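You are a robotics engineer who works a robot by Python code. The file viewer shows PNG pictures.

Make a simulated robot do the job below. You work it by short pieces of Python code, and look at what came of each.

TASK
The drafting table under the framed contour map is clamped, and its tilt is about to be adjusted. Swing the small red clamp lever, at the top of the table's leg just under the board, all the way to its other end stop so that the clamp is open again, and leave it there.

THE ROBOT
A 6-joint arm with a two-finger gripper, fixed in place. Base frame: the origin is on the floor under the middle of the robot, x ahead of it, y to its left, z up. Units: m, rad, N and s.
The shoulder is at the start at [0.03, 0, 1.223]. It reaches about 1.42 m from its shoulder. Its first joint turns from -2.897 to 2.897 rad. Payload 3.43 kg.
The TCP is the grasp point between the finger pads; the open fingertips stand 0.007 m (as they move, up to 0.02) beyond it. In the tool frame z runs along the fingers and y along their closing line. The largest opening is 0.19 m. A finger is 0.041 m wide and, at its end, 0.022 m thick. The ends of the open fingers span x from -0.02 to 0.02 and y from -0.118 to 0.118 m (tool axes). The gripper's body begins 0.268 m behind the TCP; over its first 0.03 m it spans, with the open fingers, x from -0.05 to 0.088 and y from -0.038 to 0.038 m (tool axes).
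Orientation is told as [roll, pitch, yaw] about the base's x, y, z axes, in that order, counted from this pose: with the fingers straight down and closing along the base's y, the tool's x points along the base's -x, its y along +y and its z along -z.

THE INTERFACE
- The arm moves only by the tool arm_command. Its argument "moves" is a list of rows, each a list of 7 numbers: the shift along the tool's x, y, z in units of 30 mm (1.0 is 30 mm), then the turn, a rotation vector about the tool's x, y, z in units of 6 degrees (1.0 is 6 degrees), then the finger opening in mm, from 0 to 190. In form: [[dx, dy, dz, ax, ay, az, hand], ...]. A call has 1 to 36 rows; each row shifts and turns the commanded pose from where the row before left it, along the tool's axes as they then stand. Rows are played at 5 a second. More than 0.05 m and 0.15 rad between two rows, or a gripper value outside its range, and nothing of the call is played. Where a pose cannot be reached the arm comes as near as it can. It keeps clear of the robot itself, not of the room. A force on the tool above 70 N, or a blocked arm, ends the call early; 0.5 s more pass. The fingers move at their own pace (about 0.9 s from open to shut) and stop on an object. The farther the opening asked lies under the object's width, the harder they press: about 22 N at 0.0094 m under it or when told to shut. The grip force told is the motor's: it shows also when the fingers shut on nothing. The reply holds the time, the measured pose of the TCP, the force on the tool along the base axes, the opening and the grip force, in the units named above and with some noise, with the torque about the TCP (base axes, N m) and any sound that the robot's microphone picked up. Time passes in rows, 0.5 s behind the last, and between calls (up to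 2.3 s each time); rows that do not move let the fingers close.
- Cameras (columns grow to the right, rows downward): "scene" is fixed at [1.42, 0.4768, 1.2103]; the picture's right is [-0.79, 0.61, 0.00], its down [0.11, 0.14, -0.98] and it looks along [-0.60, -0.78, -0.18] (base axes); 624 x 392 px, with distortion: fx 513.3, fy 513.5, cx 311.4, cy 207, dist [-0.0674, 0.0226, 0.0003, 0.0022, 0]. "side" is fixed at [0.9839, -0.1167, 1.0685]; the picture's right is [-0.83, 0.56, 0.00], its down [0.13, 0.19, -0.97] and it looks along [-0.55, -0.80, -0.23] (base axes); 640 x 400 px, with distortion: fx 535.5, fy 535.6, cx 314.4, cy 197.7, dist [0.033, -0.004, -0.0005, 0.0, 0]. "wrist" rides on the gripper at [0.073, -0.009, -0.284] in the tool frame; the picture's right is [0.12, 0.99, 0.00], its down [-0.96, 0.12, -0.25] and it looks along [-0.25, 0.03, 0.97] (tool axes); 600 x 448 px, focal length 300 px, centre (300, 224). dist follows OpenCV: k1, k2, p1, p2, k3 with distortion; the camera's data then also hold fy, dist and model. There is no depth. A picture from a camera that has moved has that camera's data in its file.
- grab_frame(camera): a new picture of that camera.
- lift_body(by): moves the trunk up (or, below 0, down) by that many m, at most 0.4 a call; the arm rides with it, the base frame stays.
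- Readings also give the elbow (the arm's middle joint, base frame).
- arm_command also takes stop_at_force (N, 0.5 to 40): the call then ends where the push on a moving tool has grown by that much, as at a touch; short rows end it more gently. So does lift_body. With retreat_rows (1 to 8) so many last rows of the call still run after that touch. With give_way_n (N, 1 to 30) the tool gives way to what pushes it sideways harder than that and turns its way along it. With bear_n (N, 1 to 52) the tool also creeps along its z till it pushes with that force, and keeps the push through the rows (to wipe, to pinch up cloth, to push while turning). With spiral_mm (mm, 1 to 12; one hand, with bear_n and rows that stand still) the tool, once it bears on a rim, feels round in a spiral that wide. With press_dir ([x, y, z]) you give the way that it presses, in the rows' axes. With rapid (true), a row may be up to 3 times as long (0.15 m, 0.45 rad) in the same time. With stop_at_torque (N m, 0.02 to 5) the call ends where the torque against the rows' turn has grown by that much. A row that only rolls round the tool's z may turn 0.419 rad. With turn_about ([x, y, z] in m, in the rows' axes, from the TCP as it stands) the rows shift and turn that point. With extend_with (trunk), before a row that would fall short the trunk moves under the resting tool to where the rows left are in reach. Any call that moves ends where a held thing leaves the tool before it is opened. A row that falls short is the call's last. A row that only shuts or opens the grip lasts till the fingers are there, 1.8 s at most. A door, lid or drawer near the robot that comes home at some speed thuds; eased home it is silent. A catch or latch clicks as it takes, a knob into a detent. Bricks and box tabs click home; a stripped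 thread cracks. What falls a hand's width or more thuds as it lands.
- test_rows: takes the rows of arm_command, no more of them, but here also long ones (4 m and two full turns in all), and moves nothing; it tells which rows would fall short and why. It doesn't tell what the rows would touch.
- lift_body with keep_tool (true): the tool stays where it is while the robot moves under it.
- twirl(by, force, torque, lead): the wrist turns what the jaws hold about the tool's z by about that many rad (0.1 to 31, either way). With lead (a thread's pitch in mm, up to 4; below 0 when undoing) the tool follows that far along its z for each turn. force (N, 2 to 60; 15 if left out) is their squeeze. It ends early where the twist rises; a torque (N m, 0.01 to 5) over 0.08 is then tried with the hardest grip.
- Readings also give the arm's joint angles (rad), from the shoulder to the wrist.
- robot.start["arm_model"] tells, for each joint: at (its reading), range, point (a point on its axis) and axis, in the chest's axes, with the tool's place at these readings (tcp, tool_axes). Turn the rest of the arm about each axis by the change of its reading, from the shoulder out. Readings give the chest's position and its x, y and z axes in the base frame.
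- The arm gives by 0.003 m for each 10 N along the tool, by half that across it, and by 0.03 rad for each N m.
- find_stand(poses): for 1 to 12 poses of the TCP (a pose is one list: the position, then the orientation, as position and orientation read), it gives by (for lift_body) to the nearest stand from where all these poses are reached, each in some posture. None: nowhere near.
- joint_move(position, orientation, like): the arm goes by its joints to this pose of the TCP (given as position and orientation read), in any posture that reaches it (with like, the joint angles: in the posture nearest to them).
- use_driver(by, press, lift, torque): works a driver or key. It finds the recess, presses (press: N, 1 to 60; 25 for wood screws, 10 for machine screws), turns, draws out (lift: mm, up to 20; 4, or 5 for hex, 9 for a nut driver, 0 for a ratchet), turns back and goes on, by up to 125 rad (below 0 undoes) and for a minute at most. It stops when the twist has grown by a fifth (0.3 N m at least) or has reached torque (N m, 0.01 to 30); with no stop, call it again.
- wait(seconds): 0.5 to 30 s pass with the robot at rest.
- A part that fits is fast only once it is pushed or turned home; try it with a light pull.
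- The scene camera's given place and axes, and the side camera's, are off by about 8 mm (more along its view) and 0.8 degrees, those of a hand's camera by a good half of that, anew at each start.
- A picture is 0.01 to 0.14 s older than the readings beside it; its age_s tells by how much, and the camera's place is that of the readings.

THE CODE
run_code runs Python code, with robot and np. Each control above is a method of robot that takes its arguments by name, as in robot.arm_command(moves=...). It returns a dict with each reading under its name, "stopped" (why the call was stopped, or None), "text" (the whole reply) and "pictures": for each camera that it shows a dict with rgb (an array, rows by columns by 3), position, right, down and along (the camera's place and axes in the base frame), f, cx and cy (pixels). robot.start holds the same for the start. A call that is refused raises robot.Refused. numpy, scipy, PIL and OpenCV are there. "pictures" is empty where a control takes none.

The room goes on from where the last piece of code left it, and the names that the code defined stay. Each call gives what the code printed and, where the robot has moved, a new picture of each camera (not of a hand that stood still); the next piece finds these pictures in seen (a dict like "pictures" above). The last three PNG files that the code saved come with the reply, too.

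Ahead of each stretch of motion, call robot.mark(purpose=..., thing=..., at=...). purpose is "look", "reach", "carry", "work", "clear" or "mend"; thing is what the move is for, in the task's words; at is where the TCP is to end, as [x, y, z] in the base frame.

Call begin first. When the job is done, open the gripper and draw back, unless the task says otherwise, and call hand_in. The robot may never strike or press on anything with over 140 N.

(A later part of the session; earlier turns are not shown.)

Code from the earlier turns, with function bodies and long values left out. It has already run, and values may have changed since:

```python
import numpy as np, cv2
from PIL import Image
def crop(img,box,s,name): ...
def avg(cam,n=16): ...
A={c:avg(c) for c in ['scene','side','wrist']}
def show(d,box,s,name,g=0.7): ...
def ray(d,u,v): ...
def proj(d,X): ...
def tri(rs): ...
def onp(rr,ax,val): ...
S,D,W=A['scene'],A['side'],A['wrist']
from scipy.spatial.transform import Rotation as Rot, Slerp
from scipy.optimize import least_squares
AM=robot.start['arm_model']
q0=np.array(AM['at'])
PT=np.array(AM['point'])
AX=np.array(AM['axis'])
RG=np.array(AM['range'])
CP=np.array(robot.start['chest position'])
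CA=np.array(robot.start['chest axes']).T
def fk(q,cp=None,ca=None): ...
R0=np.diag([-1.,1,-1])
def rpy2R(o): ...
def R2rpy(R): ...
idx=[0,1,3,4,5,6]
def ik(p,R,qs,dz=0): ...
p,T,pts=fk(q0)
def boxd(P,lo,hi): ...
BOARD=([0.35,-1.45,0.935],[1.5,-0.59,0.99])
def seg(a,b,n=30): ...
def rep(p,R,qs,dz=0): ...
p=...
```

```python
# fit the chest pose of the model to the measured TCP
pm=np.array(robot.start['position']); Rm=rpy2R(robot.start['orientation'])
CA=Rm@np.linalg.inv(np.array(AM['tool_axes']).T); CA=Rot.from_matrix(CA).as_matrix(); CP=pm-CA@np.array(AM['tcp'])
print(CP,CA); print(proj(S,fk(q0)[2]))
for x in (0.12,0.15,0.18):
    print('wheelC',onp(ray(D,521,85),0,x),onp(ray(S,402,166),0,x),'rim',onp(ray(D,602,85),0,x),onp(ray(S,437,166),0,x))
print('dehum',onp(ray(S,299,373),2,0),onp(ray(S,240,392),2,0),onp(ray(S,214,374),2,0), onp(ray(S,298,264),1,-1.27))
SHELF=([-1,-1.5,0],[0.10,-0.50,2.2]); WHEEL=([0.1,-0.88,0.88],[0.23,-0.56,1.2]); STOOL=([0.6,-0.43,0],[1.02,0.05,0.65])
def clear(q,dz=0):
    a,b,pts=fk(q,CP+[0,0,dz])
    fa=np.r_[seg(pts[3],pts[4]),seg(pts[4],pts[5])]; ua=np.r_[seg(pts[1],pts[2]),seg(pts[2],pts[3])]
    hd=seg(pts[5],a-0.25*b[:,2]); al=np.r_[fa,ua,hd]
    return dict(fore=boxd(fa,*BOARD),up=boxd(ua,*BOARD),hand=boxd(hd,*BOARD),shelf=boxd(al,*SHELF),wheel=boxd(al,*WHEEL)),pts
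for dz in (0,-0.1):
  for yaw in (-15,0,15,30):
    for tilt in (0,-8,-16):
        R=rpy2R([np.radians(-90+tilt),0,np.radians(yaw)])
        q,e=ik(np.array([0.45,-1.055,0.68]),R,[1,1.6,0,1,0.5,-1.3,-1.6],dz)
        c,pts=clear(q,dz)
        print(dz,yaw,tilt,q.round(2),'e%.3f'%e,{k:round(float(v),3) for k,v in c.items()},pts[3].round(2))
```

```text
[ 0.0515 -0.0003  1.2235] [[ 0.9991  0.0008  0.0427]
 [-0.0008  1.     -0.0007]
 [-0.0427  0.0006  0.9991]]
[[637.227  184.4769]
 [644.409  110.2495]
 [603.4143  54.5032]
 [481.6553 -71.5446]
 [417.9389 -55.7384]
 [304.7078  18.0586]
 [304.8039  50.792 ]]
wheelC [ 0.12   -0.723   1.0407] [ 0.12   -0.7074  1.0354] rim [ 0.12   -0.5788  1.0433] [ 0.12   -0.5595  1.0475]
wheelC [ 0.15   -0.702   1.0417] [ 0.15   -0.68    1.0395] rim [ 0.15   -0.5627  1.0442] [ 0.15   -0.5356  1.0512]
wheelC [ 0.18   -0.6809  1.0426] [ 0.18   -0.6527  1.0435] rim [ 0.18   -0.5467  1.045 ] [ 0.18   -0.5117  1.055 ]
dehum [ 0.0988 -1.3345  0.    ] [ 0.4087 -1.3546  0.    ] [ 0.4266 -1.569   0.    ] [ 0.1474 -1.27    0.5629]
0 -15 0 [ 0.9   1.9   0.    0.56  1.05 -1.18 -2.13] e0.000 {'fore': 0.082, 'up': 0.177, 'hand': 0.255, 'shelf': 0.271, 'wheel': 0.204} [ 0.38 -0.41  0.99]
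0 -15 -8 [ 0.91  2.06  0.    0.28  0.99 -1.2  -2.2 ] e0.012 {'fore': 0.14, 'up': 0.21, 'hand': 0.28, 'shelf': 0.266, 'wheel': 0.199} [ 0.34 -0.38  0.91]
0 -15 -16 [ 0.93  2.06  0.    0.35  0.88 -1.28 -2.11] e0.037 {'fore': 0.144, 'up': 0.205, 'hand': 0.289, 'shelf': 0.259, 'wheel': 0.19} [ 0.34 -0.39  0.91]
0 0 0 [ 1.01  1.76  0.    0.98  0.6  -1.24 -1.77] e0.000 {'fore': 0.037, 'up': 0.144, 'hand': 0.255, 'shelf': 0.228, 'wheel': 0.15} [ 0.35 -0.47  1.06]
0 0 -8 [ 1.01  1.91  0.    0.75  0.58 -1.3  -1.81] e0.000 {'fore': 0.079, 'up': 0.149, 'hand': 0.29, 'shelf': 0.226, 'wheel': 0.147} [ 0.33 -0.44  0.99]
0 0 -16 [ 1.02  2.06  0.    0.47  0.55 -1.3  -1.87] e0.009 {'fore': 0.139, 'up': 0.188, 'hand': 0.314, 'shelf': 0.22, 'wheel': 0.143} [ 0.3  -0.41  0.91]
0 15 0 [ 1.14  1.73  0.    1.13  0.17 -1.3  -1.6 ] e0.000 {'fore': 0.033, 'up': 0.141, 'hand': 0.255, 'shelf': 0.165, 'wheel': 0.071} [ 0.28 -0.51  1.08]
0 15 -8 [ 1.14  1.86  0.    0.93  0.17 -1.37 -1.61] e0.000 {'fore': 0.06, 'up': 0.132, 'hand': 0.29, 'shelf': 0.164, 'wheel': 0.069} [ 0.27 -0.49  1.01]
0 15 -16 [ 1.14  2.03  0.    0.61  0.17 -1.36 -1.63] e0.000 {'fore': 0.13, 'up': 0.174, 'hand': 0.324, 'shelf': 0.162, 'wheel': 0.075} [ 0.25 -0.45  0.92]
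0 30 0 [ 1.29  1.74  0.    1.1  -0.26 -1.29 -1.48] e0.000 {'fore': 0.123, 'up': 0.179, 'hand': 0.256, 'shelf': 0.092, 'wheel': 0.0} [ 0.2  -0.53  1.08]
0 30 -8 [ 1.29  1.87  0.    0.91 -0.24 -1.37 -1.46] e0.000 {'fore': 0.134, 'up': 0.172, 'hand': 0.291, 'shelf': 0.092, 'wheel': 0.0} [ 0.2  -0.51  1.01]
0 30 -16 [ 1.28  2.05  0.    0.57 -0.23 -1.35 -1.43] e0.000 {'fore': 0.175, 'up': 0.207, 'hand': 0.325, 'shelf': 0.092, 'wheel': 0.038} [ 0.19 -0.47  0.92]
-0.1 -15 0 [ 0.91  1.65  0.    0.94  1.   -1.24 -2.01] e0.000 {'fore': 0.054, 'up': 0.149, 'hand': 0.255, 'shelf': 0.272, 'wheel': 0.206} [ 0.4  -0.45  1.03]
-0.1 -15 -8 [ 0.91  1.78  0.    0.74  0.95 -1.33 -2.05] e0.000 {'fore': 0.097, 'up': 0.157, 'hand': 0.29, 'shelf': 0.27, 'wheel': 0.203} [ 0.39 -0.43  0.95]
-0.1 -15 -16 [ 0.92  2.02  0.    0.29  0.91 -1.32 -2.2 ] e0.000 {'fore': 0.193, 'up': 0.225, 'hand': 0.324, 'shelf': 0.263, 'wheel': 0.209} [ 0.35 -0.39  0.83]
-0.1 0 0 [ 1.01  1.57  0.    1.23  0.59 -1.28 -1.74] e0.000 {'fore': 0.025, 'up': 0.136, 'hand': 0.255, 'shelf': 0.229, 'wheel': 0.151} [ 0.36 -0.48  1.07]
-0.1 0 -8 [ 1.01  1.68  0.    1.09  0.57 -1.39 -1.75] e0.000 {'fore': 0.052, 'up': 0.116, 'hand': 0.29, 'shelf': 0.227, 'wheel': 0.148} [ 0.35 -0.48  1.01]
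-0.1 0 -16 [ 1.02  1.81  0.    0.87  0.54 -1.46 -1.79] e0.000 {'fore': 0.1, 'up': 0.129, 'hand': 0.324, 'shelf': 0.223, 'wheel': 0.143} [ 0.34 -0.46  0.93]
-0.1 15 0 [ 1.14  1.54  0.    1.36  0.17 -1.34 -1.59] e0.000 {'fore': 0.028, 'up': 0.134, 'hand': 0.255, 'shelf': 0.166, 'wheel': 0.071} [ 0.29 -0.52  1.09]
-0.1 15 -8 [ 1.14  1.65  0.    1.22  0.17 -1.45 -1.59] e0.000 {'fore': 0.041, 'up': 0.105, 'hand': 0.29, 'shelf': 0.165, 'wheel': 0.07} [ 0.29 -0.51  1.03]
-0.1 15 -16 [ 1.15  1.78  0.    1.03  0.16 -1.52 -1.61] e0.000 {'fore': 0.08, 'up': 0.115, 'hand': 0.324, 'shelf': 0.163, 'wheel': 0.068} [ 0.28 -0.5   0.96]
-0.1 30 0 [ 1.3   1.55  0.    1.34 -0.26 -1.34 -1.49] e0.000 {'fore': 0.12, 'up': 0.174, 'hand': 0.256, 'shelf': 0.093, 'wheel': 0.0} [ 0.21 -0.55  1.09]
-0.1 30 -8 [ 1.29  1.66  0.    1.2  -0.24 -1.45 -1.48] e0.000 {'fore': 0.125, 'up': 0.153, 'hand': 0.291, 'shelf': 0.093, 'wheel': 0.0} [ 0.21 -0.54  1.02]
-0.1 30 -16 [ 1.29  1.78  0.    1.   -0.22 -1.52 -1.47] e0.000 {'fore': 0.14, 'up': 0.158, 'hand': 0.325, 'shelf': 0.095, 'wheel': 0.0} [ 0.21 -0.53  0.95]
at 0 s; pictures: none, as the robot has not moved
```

```python
def rows_for(poses,hands,p,R):
    rows=[]
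    for (pn,Rn),h in zip(poses,hands):
        d=R.T@(pn-p)/0.03; w=np.degrees(Rot.from_matrix(R.T@Rn).as_rotvec())/6
        rows.append([float(x) for x in (*d,*w,h)]); p,R=pn,Rn
    return rows
def bez(Ps,s):
    Ps=[np.array(p,float) for p in Ps]
    while len(Ps)>1: Ps=[a+(b-a)*s for a,b in zip(Ps[:-1],Ps[1:])]
    return Ps[0]
def ss(t): t=np.clip(t,0,1); return t*t*(3-2*t)
def Rt(tilt,yaw=0): return rpy2R([np.radians(-90+tilt),0,np.radians(yaw)])
N=24
sl=Slerp([0,1],Rot.from_matrix([Rm,Rt(5)]))
poses=[]
for i in range(1,N+1):
    s=ss(i/N)*0.7+0.3*i/N
    poses.append((bez([pm,(0.63,-0.44,0.90),(0.45,-0.56,0.83),(0.45,-0.77,0.83)],s),sl(1-(1-s)**1.25).as_matrix()))
hands=[max(0,190-32*(i+1)) for i in range(N)]
rows1=rows_for(poses,hands,pm,Rm)
q=q0.copy()
for (p,R),h in zip(poses,hands):
    q,e=ik(p,R,q); c,pts=clear(q)
    hw=h/2000+0.022
    fing=np.r_[seg(p+hw*R[:,1],p-0.268*R[:,2]+0.03*R[:,1]),seg(p-hw*R[:,1],p-0.268*R[:,2]-0.03*R[:,1])]
    print(p.round(3),q.round(2),'e%.3f'%e,{k:round(float(v),2) for k,v in c.items()},'fing %.3f'%boxd(fing,*BOARD),pts[5].round(2))
print(robot.test_rows(moves=rows1)['text'])
```

```text
[ 0.712 -0.459  0.998] [ 0.6   0.71  0.    1.44 -0.02  0.96 -0.59] e0.000 {'fore': 0.45, 'up': 0.66, 'hand': 0.29, 'shelf': 0.39, 'wheel': 0.5} fing 0.032 [ 0.71 -0.45  1.41]
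[ 0.705 -0.458  0.991] [ 0.58  0.69  0.    1.5  -0.06  0.9  -0.54] e0.000 {'fore': 0.44, 'up': 0.67, 'hand': 0.29, 'shelf': 0.4, 'wheel': 0.49} fing 0.047 [ 0.71 -0.43  1.4 ]
[ 0.697 -0.458  0.982] [ 0.57  0.67  0.    1.57 -0.13  0.82 -0.48] e0.000 {'fore': 0.44, 'up': 0.67, 'hand': 0.29, 'shelf': 0.4, 'wheel': 0.49} fing 0.064 [ 0.7  -0.41  1.39]
[ 0.687 -0.458  0.972] [ 0.54  0.66  0.    1.64 -0.22  0.74 -0.38] e0.000 {'fore': 0.44, 'up': 0.68, 'hand': 0.29, 'shelf': 0.41, 'wheel': 0.48} fing 0.080 [ 0.69 -0.38  1.38]
[ 0.675 -0.46   0.961] [ 0.52  0.64  0.    1.72 -0.35  0.66 -0.25] e0.000 {'fore': 0.44, 'up': 0.68, 'hand': 0.29, 'shelf': 0.41, 'wheel': 0.47} fing 0.094 [ 0.68 -0.35  1.36]
[ 0.66  -0.463  0.949] [ 0.5   0.63  0.    1.81 -0.53  0.58 -0.06] e0.000 {'fore': 0.44, 'up': 0.68, 'hand': 0.29, 'shelf': 0.42, 'wheel': 0.47} fing 0.106 [ 0.66 -0.33  1.34]
[ 0.644 -0.468  0.937] [ 0.47  0.64  0.    1.89 -0.77  0.53  0.19] e0.000 {'fore': 0.44, 'up': 0.69, 'hand': 0.28, 'shelf': 0.43, 'wheel': 0.46} fing 0.102 [ 0.65 -0.3   1.32]
[ 0.627 -0.475  0.925] [ 0.45  0.65  0.    1.97 -1.05  0.51  0.49] e0.000 {'fore': 0.43, 'up': 0.69, 'hand': 0.28, 'shelf': 0.43, 'wheel': 0.45} fing 0.095 [ 0.63 -0.28  1.29]
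[ 0.608 -0.485  0.912] [ 0.43  0.67  0.    2.05 -1.34  0.54  0.8 ] e0.000 {'fore': 0.43, 'up': 0.68, 'hand': 0.28, 'shelf': 0.44, 'wheel': 0.44} fing 0.087 [ 0.61 -0.25  1.26]
[ 0.589 -0.497  0.9  ] [ 0.41  0.71  0.    2.11 -1.58  0.61  1.07] e0.000 {'fore': 0.42, 'up': 0.68, 'hand': 0.27, 'shelf': 0.44, 'wheel': 0.42} fing 0.079 [ 0.59 -0.24  1.22]
[ 0.57  -0.512  0.889] [ 0.41  0.75  0.    2.17 -1.77  0.7   1.29] e0.000 {'fore': 0.42, 'up': 0.67, 'hand': 0.26, 'shelf': 0.44, 'wheel': 0.41} fing 0.070 [ 0.57 -0.22  1.19]
[ 0.551 -0.529  0.878] [ 0.41  0.81  0.    2.21 -1.9   0.82  1.45] e0.000 {'fore': 0.41, 'up': 0.66, 'hand': 0.26, 'shelf': 0.44, 'wheel': 0.39} fing 0.062 [ 0.55 -0.21  1.15]
[ 0.532 -0.548  0.868] [ 0.41  0.88  0.    2.24 -1.98  0.94  1.57] e0.000 {'fore': 0.4, 'up': 0.64, 'hand': 0.25, 'shelf': 0.44, 'wheel': 0.37} fing 0.057 [ 0.53 -0.21  1.11]
[ 0.515 -0.569  0.859] [ 0.43  0.95  0.    2.25 -2.05  1.06  1.66] e0.000 {'fore': 0.39, 'up': 0.62, 'hand': 0.24, 'shelf': 0.44, 'wheel': 0.35} fing 0.053 [ 0.52 -0.21  1.07]
[ 0.5   -0.592  0.852] [ 0.46  1.03  0.    2.25 -2.09  1.17  1.72] e0.000 {'fore': 0.37, 'up': 0.6, 'hand': 0.22, 'shelf': 0.42, 'wheel': 0.33} fing 0.050 [ 0.5  -0.22  1.04]
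[ 0.487 -0.615  0.846] [ 0.49  1.09  0.    2.23 -2.12  1.27  1.76] e0.000 {'fore': 0.36, 'up': 0.56, 'hand': 0.21, 'shelf': 0.4, 'wheel': 0.31} fing 0.049 [ 0.49 -0.23  1.  ]
[ 0.476 -0.639  0.841] [ 0.52  1.15  0.    2.2  -2.15  1.36  1.78] e0.000 {'fore': 0.34, 'up': 0.52, 'hand': 0.19, 'shelf': 0.39, 'wheel': 0.29} fing 0.049 [ 0.48 -0.25  0.97]
[ 0.467 -0.663  0.837] [ 0.56  1.21  0.    2.17 -2.18  1.44  1.79] e0.000 {'fore': 0.32, 'up': 0.49, 'hand': 0.17, 'shelf': 0.37, 'wheel': 0.27} fing 0.051 [ 0.47 -0.26  0.95]
[ 0.46  -0.687  0.834] [ 0.6   1.25  0.    2.13 -2.2   1.49  1.79] e0.000 {'fore': 0.3, 'up': 0.45, 'hand': 0.15, 'shelf': 0.36, 'wheel': 0.26} fing 0.053 [ 0.46 -0.28  0.92]
[ 0.455 -0.709  0.832] [ 0.64  1.28  0.    2.09 -2.23  1.54  1.78] e0.000 {'fore': 0.28, 'up': 0.43, 'hand': 0.14, 'shelf': 0.36, 'wheel': 0.25} fing 0.055 [ 0.46 -0.3   0.9 ]
[ 0.452 -0.729  0.831] [ 0.67  1.31  0.    2.05 -2.25  1.57  1.76] e0.000 {'fore': 0.26, 'up': 0.41, 'hand': 0.13, 'shelf': 0.35, 'wheel': 0.24} fing 0.057 [ 0.45 -0.32  0.89]
[ 0.451 -0.746  0.83 ] [ 0.69  1.33  0.    2.01 -2.27  1.59  1.75] e0.000 {'fore': 0.24, 'up': 0.39, 'hand': 0.12, 'shelf': 0.35, 'wheel': 0.23} fing 0.060 [ 0.45 -0.33  0.88]
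[ 0.45 -0.76  0.83] [ 0.71  1.34  0.    1.99 -2.29  1.6   1.73] e0.000 {'fore': 0.23, 'up': 0.38, 'hand': 0.11, 'shelf': 0.35, 'wheel': 0.23} fing 0.061 [ 0.45 -0.35  0.87]
[ 0.45 -0.77  0.83] [ 0.73  1.35  0.    1.97 -2.3   1.6   1.72] e0.000 {'fore': 0.22, 'up': 0.37, 'hand': 0.11, 'shelf': 0.35, 'wheel': 0.23} fing 0.061 [ 0.45 -0.36  0.87]
every row is in reach
at 0 s; pictures: scene, wrist, side
```

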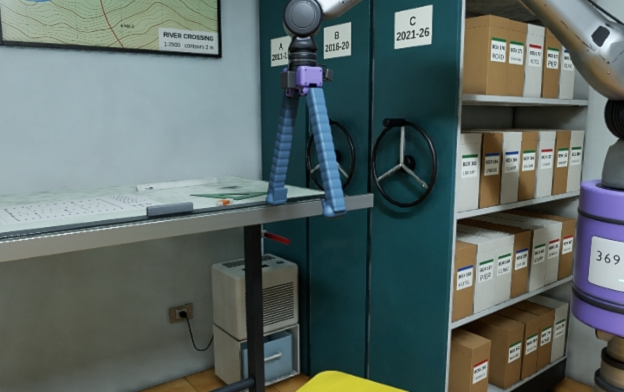

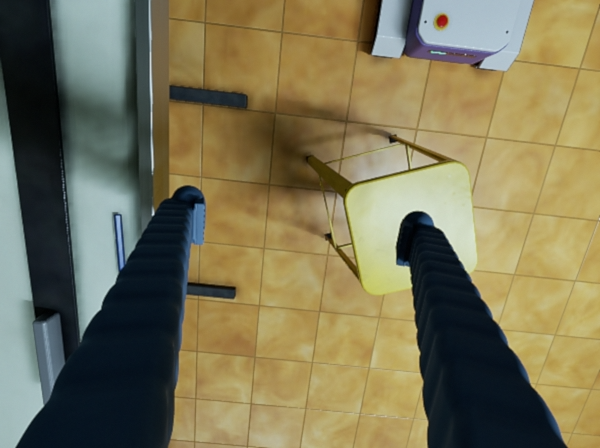

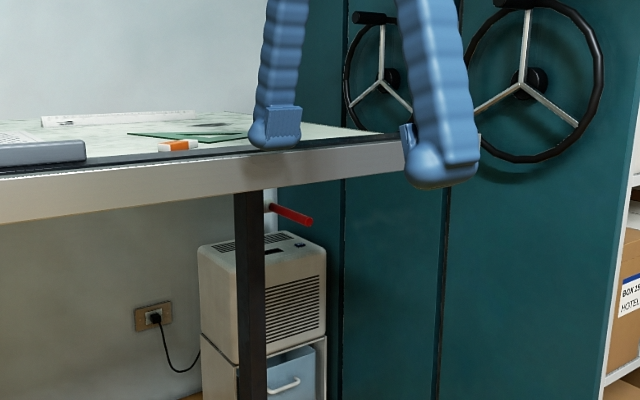

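```python
N=28
poses=[]
for i in range(1,N+1):
    s=ss(i/N)*0.7+0.3*i/N
    poses.append((bez([pm,(0.63,-0.44,0.89),(0.45,-0.55,0.825),(0.45,-0.79,0.827)],s),sl(1-(1-s)**1.3).as_matrix()))
hands=[max(0,190-32*(i+1)) for i in range(N)]
rows1=rows_for(poses,hands,pm,Rm)
robot.mark(purpose='reach',thing='red clamp lever',at=[0.45,-0.79,0.827])
r=robot.arm_command(moves=rows1); print(r['text'])
cmd=poses[-1]
A1={c:avg(c) for c in ['scene','side','wrist']}
show(A1['wrist'],(0,0,600,448),2,'a.png')
```

```text
clock: 6.7
position: [0.4479, -0.7885, 0.8272]
orientation: [-1.481, 0.001, 0.003]
ft_force: [0.1, 0.2, 0.6]
ft_torque: [-0.01, 0.01, -0.01]
opening: 0.0001
grip_force: 20.8
joint angles: [0.754, 1.349, 0.0, 1.937, -2.334, 1.581, 1.696]
elbow: [0.4444, -0.3896, 1.3065]
joints allow a turn about the tool's z of: [1.222, -4.538]
trunk travel left (down, up): [-0.2, 0.24]
chest position: [0.0245, -0.0003, 1.2234]
chest axes: [[0.9998, -0.0002, -0.0207], [0.0002, 1.0, 0.0002], [0.0207, -0.0002, 0.9998]]
at 7 s; pictures: scene, wrist, side, a.png
```

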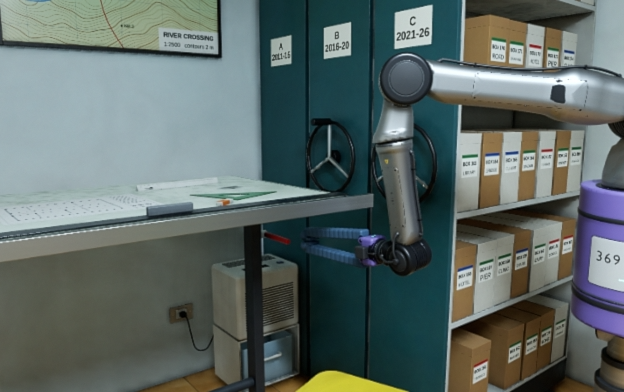

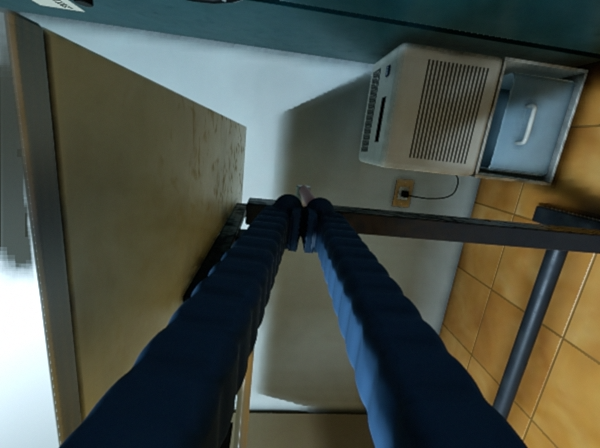

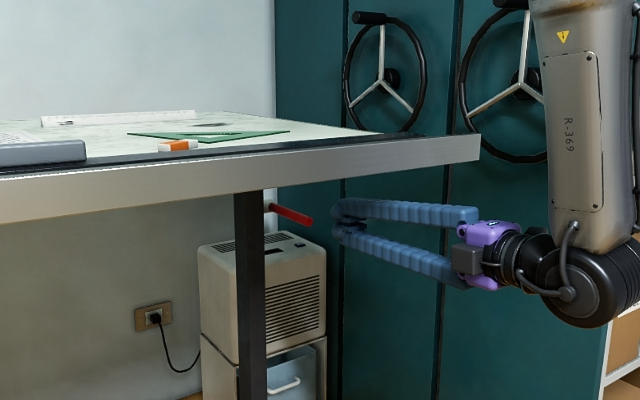

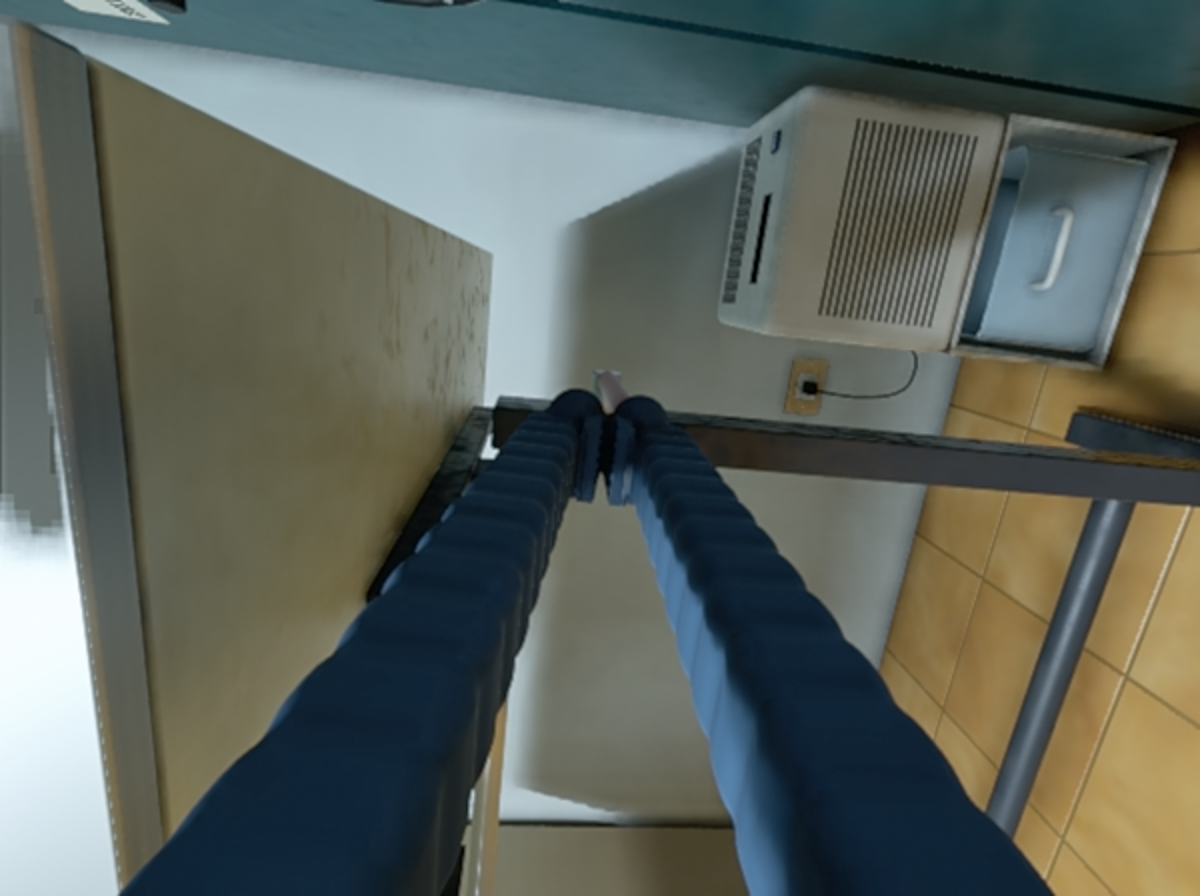

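```python
W1,D1,S1=A1['wrist'],A1['side'],A1['scene']
print({a:b for a,b in W1.items() if a!='rgb'})
show(W1,(270,170,345,260),12,'a.png',0.55)
show(D1,(255,180,385,260),9,'b.png',0.55)
show(S1,(250,215,340,265),12,'c.png',0.55)
p1=np.array(r['position']);R1=rpy2R(r['orientation'])
print('tcp in side',proj(D1,p1),'scene',proj(S1,p1),'wrist',proj(W1,p1))
```

```text
{'position': array([ 0.3755, -0.5074,  0.8611]), 'right': array([-0.1174,  0.0884, -0.9891]), 'down': array([ 0.9614,  0.2599, -0.0909]), 'along': array([ 0.2491, -0.9616, -0.1156]), 'f': 300.5, 'cx': 300.0, 'cy': 224.0, 'age_s': 0.021}
tcp in side [[352.5088 219.3142]] scene [[310.6008 235.3362]] wrist [[300.1866 223.6185]]
at 7 s; pictures: a.png, b.png, c.png
```

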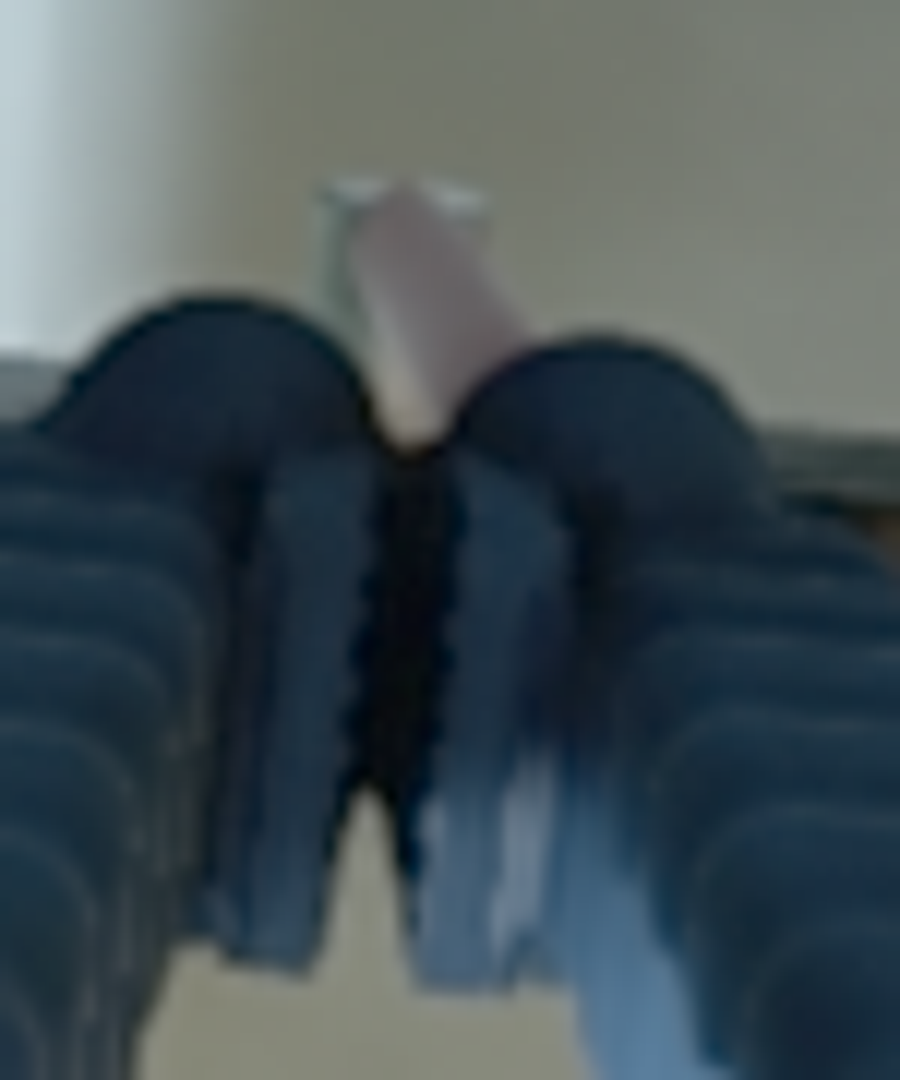

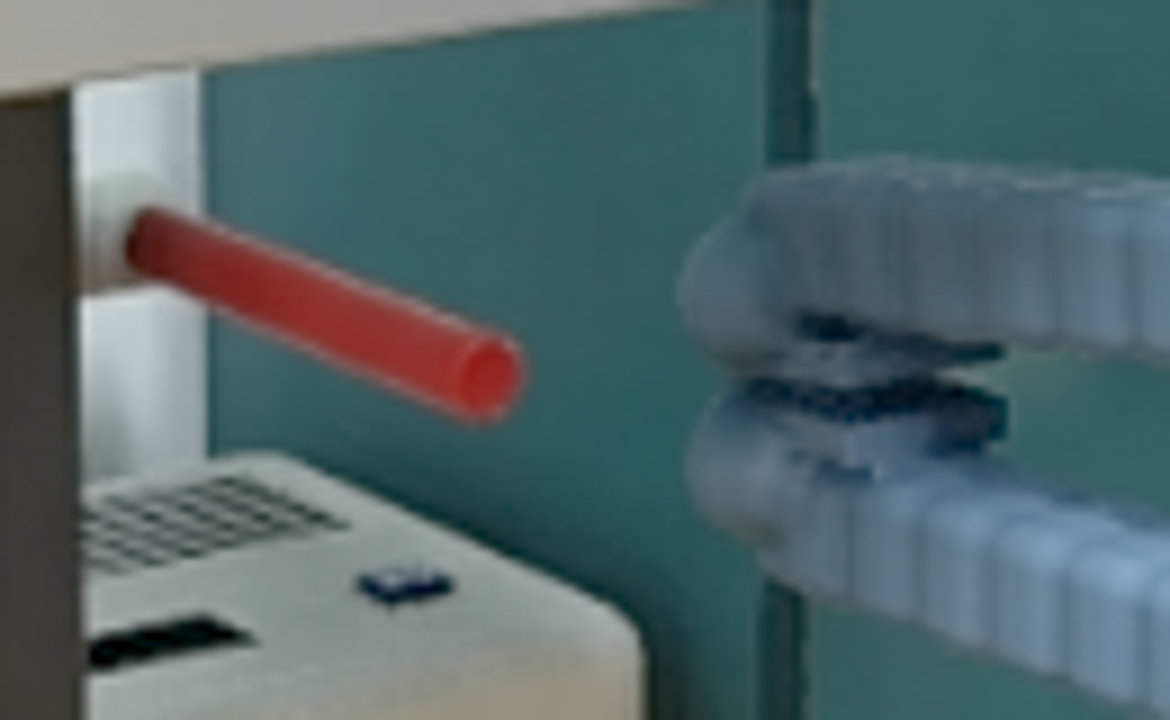

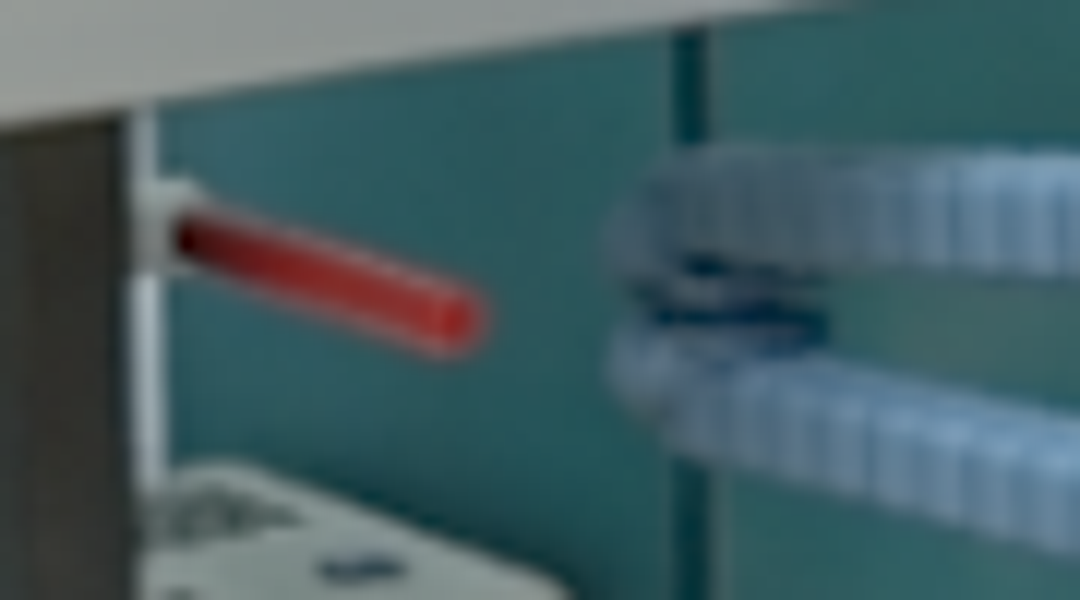

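```python
def showg(d,box,s,name,g=0.6,step=10):
    img=(255*(np.clip(d['rgb'],0,255)/255.)**g).astype(np.uint8)
    im=np.array(Image.fromarray(img).crop(box).resize(((box[2]-box[0])*s,(box[3]-box[1])*s),Image.BICUBIC))
    for u in range((box[0]//step+1)*step,box[2],step):
        x=int((u-box[0]+.5)*s); cv2.line(im,(x,0),(x,8),(255,255,0),1); cv2.putText(im,str(u),(x-12,22),0,0.38,(255,255,0),1)
    for v in range((box[1]//step+1)*step,box[3],step):
        y=int((v-box[1]+.5)*s); cv2.line(im,(0,y),(8,y),(255,255,0),1); cv2.putText(im,str(v),(10,y+4),0,0.38,(255,255,0),1)
    Image.fromarray(im).save(name)
showg(W1,(350,30,600,260),5,'a.png'); showg(D1,(120,220,340,400),6,'b.png'); showg(S1,(160,245,320,392),7,'c.png')
```

```text
at 7 s; pictures: a.png, b.png, c.png
```

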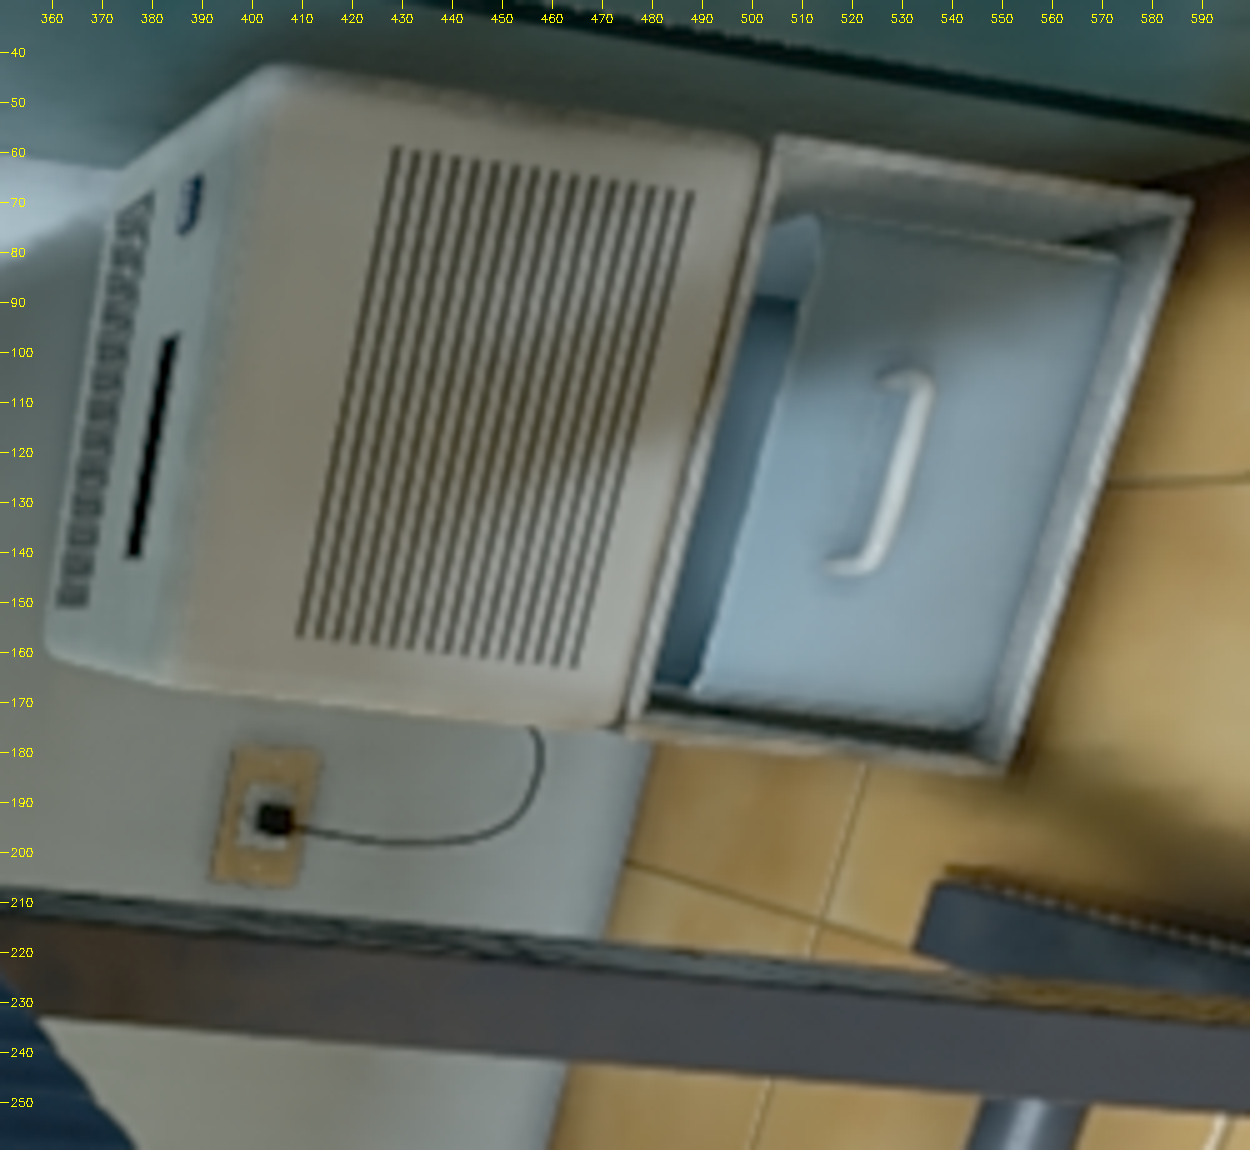

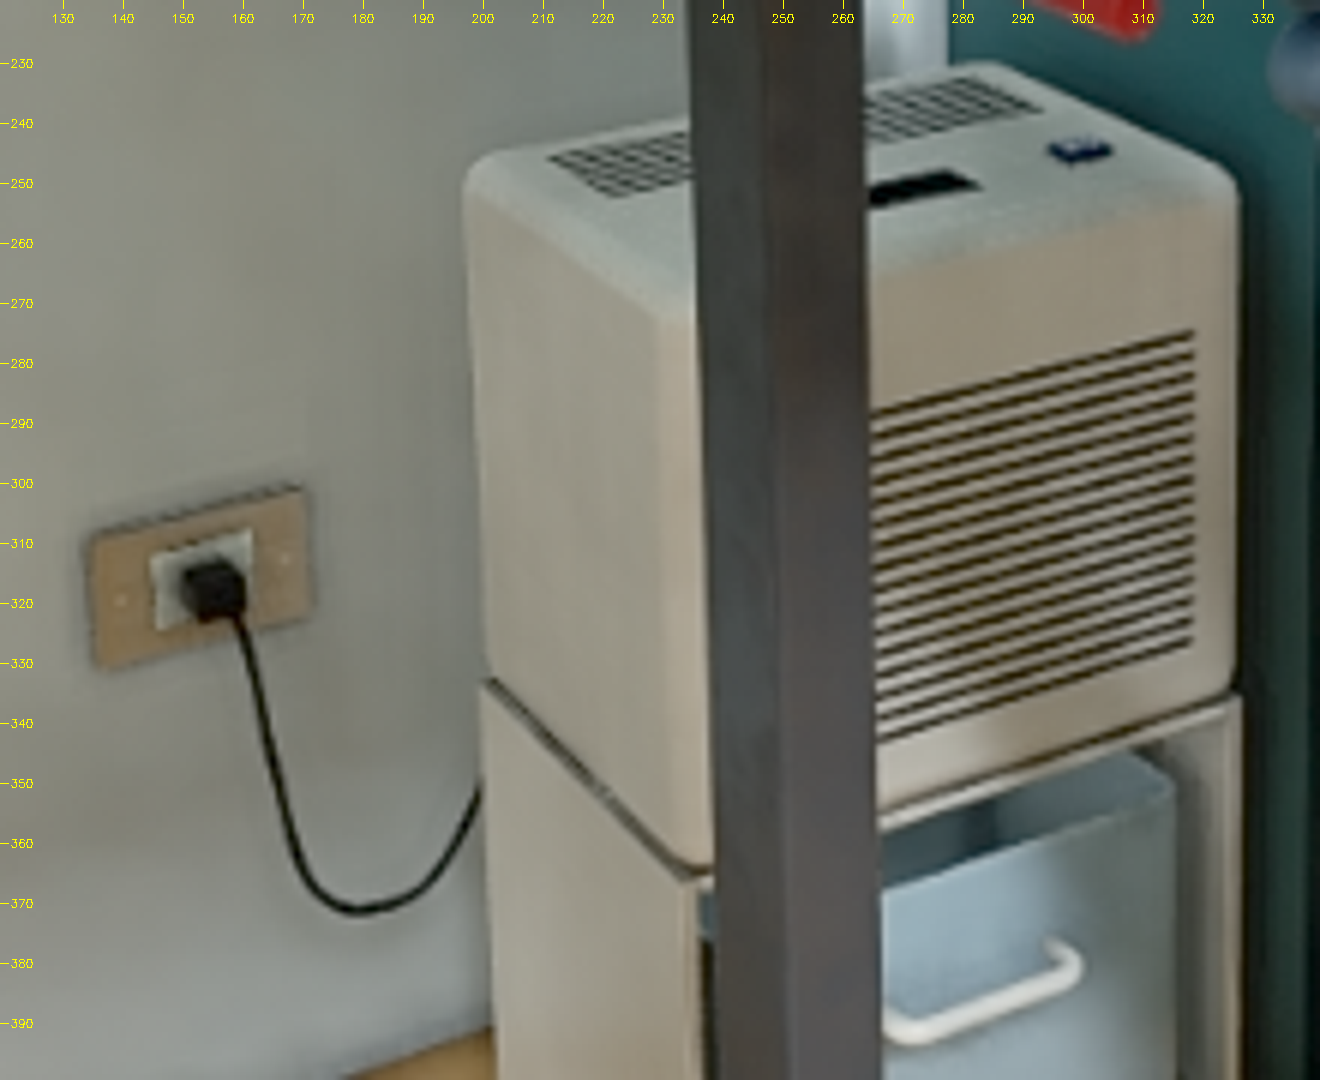

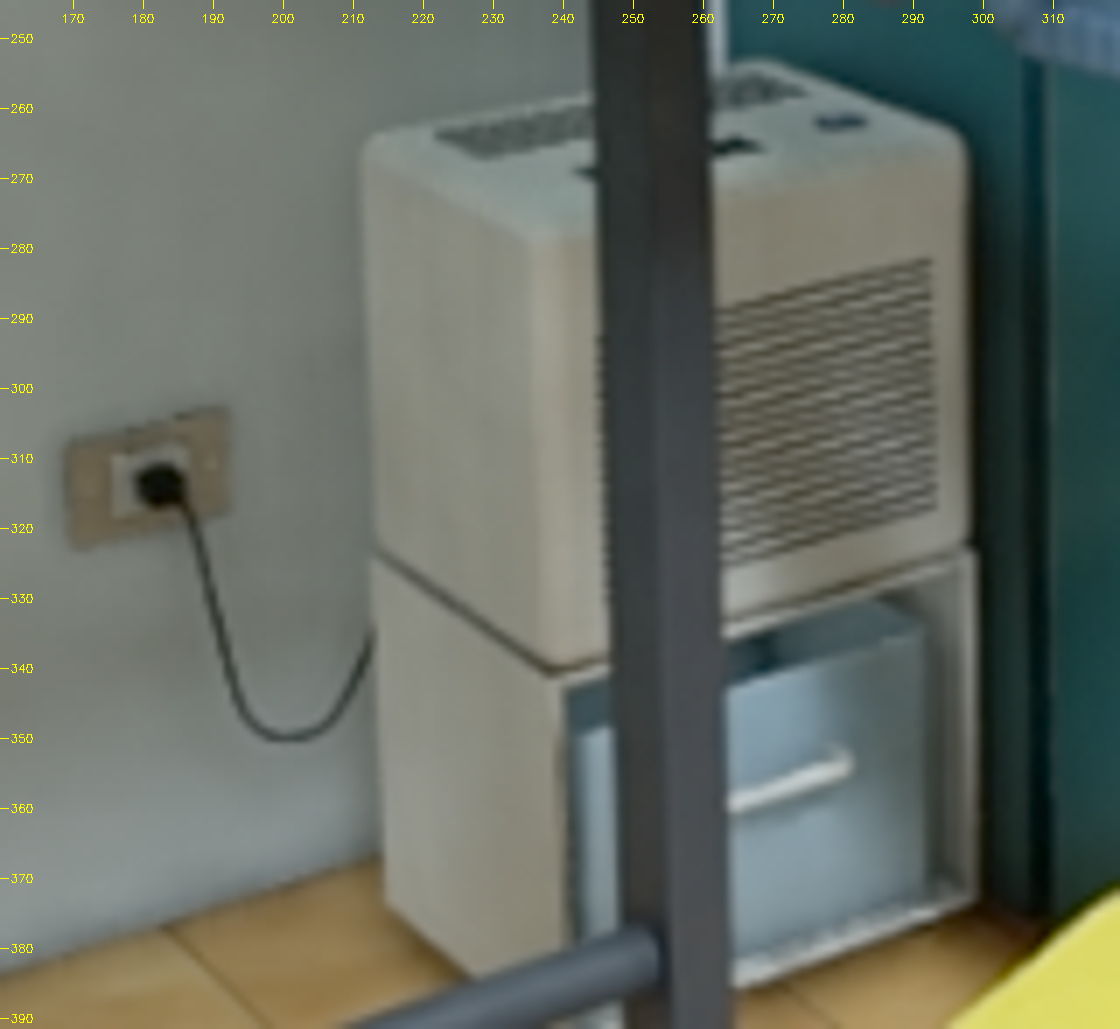

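```python
def adj(d,x,Rtool=None):
    e=dict(d); w=x[3:6]; t=x[:3]
    if Rtool is not None: w=Rtool@w; t=Rtool@t
    Q=Rot.from_rotvec(w).as_matrix()
    B=Rot.from_matrix(np.array([d['right'],d['down'],d['along']]).T).as_matrix()
    B=Q@B
    e['position']=d['position']+t; e['right'],e['down'],e['along']=B.T
    return e
obs={'plug':[(404.3,193.3),(155.2,318),(182.4,313.9)],'btn':[(387.5,70.5),(299.5,244.7),(279.7,262)],
'g1':[(429,58.5),(318.5,274.8),(292.8,281.7)],'g2':[(488,67.5),(318,326.3),(293.3,317.3)],
'c1':[(505,56.3),(326.5,335.3),(299,323)],'c2':[(475,175.5),(234.5,366),(238.5,341)],'c3':[(588,69.3),None,(299.3,373.2)],
'h':[(535,106),(298.5,381),(280,354)],'root':[(303.3,189),(270.4,206.1),(265,233.5)],'tip':[None,(308.7,221.3),(287.3,241.2)],
'b1':[None,(479.5,133.7),(372.8,193.5)],'b2':[None,(479,158.5),(372.8,207)]}
names=list(obs)
X0=[tri([ray(c,*o) for c,o in zip((W1,D1,S1),obs[n]) if o])[0] for n in names]
X0[names.index('tip')]=np.array([.454,-.9,.8])
legobs={(0,0):[[(350,212.3),(599,235)],[(263.6,230),(266.3,395)],[(260.7,250),(264.3,390)]],
(1,0):[[(360,233.3),(599,252.3)],[(247,230),(251,395)],[(252.5,260),(255.5,390)]],
(1,1):[[],[(234.3,230),(239.3,395)],[(244,250),(248.3,370)]],(0,1):[[(350,207),(520,222.5)],[],[]]}
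def unpack(x):
    return (adj(W1,x[0:6],R1),adj(D1,x[6:12]),adj(S1,x[12:18]),adj(W,x[0:6],Rm)),x[18:22],x[22:27],x[27:].reshape(-1,3)
def res(x):
    C,leg,f,X=unpack(x); o=[]
    o+=list(x[0:3]/.003)+list(x[3:6]/.007)+list(x[6:9]/.007)+list(x[9:12]/.011)+list(x[12:15]/.007)+list(x[15:18]/.011)
    for n,P_ in zip(names,X):
        for c,uv in zip(C,obs[n]):
            if uv: o+=list((proj(c,P_)[0]-uv)/0.7)
    g=dict(zip(names,X))
    o+=[(g['tip'][0]-g['root'][0])/.002,g['c3'][2]/.004,*( (g['c3']-g['c1'])[:2]/.002),*((g['g1']-g['g2'])[:2]/.001),(g['c1'][2]-g['c2'][2])/.001]
    for (i,j),L in legobs.items():
        for c,uvs in zip(C,L):
            a,b=proj(c,np.array([[leg[i],leg[2+j],0.2],[leg[i],leg[2+j],0.8]]));n=np.array([-(b-a)[1],(b-a)[0]]);n/=np.linalg.norm(n)
            o+=[(np.array(uv)-a)@n/0.8 for uv in uvs]
    a,b,c_,b0,c0=f
    o+=[(a-.007)/.002,(c_-.007)/.003,(b0-.105)/.003,(c0+.006)/.003]
    for cam,sx,pp,RR,bb,cc,uvs in [(0,1,p1,R1,b,c_,[(287.4,208.3),(319.9,211.6)]),(1,-1,p1,R1,b,c_,[(338.6,212.3),(339,231.2)]),(2,-1,p1,R1,b,c_,[(304.1,234.9),(304.5,244.5)]),
        (3,1,pm,Rm,b0,c0,[(187,202),(416,227)]),(1,-1,pm,Rm,b0,c0,[(263.5,133.5),(428.5,164.5)]),(2,-1,pm,Rm,b0,c0,[(270,198.5),(328,211)])]:
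        for sy,uv in zip((-1,1),uvs):
            o+=list((proj(C[cam],pp+RR@np.array([sx*a,sy*bb,cc]))[0]-uv)/1.5)
    return np.array(o)
x0=np.r_[np.zeros(18),.484,.524,-1.03,-1.09,.007,.015,.007,.105,-.006,np.ravel(X0)]
s=least_squares(res,x0,loss='soft_l1',x_scale=0.01)
C,leg,fpar,X=unpack(s.x); cov=np.linalg.inv(s.jac.T@s.jac); sd=np.sqrt(np.diag(cov))
print(s.cost,len(s.fun),np.abs(s.fun).max());print(s.x[:18].reshape(3,6));print('leg',leg,sd[18:22],'finger',fpar)
for n,P_,e in zip(names,X,sd[27:].reshape(-1,3)): print(n,P_,e)
print(s.fun[-24:].round(1))
xb=s.x
print('legtop',onp(ray(C[0],248.5,204),1,leg[2]),'board far',onp(ray(C[0],246,127),0,X[-1][0]))
```

```text
13.957686678583116 135 2.863767572422333
[[-0.0005 -0.0022 -0.0002 -0.0011  0.0053  0.0073]
 [ 0.0022  0.0063  0.0046  0.001   0.0012 -0.0059]
 [-0.0063  0.0007 -0.     -0.0072  0.0027 -0.0014]]
leg [ 0.4779  0.5149 -1.0263 -1.0823] [0.0022 0.0022 0.005  0.0058] finger [ 0.0127  0.0161  0.0077  0.1081 -0.0104]
plug [ 0.5081 -1.6851  0.3078] [0.005  0.0127 0.006 ]
btn [ 0.1383 -1.4131  0.5563] [0.0064 0.0121 0.0044]
g1 [ 0.1112 -1.3507  0.4722] [0.0059 0.0104 0.0046]
g2 [ 0.1112 -1.3507  0.3025] [0.0059 0.0104 0.006 ]
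c1 [ 0.0761 -1.3545  0.2607] [0.0052 0.008  0.0045]
c2 [ 0.397  -1.3546  0.2609] [0.0039 0.0083 0.0045]
c3 [ 0.0755 -1.3548  0.0046] [0.0053 0.0079 0.006 ]
h [ 0.1909 -1.3413  0.1455] [0.0053 0.0099 0.0071]
root [ 0.4474 -1.0475  0.7993] [0.0023 0.0057 0.0018]
tip [ 0.4474 -0.9065  0.7984] [0.003  0.0059 0.0024]
b1 [ 0.3069 -0.6454  0.9775] [0.0195 0.0168 0.0036]
b2 [ 0.3165 -0.6351  0.9407] [0.0194 0.0166 0.0045]
[ 0.2  0.3  0.1  0.4  0.  -0.3  0.3 -0.3 -0.4 -0.1 -0.2  0.1 -0.9 -0.3
 -0.4 -0.   0.6 -0.3 -0.4  0.4  1.4  0.2 -0.1  0.2]
legtop [ 0.4797 -1.0263  0.8947] board far [ 0.3165 -1.8504  0.9773]
at 7 s; pictures: none, as the robot has not moved
```

```python
qq=np.array(r['joint angles']); a,b,pts=fk(qq); print('model err',a-p1,'elbow',pts[3],proj(C[2],pts[3:6]))
BOARD=([0.33,-1.45,0.938],[1.5,-0.605,0.985])
pa=np.array([0.446,-0.928,0.850]); N=10
poses=[]
for i in range(1,N+1):
    s=ss(i/N)*0.7+0.3*i/N
    poses.append((bez([cmd[0],(0.448,-0.83,0.848),(0.446,-0.88,0.853),pa],s),Rt(5-2*s)))
rows2=rows_for(poses,[0]*N,*cmd)
print(clear(ik(*poses[-1],qq)[0])[0])
robot.mark(purpose='reach',thing='red clamp lever',at=[float(v) for v in pa])
r=robot.arm_command(moves=rows2); print(r['text'])
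cmd=poses[-1]
A2={c:avg(c,10) for c in ['scene','side','wrist']}
showg(A2['wrist'],(260,150,380,260),9,'a.png',0.55); showg(A2['side'],(245,165,385,260),9,'b.png',0.55)
```

```text
model err [ 0.001  -0.0006 -0.0011] elbow [ 0.4701 -0.388   1.2951] [[401.7191  81.669 ]
 [391.0314 141.2721]
 [406.7214 255.2789]]
{'fore': np.float64(0.09582579513304824), 'up': np.float64(0.3494122117069352), 'hand': np.float64(0.07101822189361263), 'shelf': np.float64(0.2723350892396), 'wheel': np.float64(0.2119600278751964)}
clock: 9.2
position: [0.4444, -0.9252, 0.8523]
orientation: [-1.517, -0.003, 0.001]
ft_force: [-0.2, -0.5, 0.7]
ft_torque: [0.0, 0.01, 0.01]
opening: 0.0001
grip_force: 21.5
joint angles: [0.913, 1.344, 0.0, 1.716, -2.482, 1.45, 1.543]
elbow: [0.376, -0.448, 1.3081]
joints allow a turn about the tool's z of: [1.396, -4.363]
trunk travel left (down, up): [-0.2, 0.24]
chest position: [0.0245, -0.0002, 1.2234]
chest axes: [[0.9998, -0.0002, -0.0207], [0.0002, 1.0, 0.0001], [0.0207, -0.0001, 0.9998]]
at 9 s; pictures: scene, wrist, side, a.png, b.png
```

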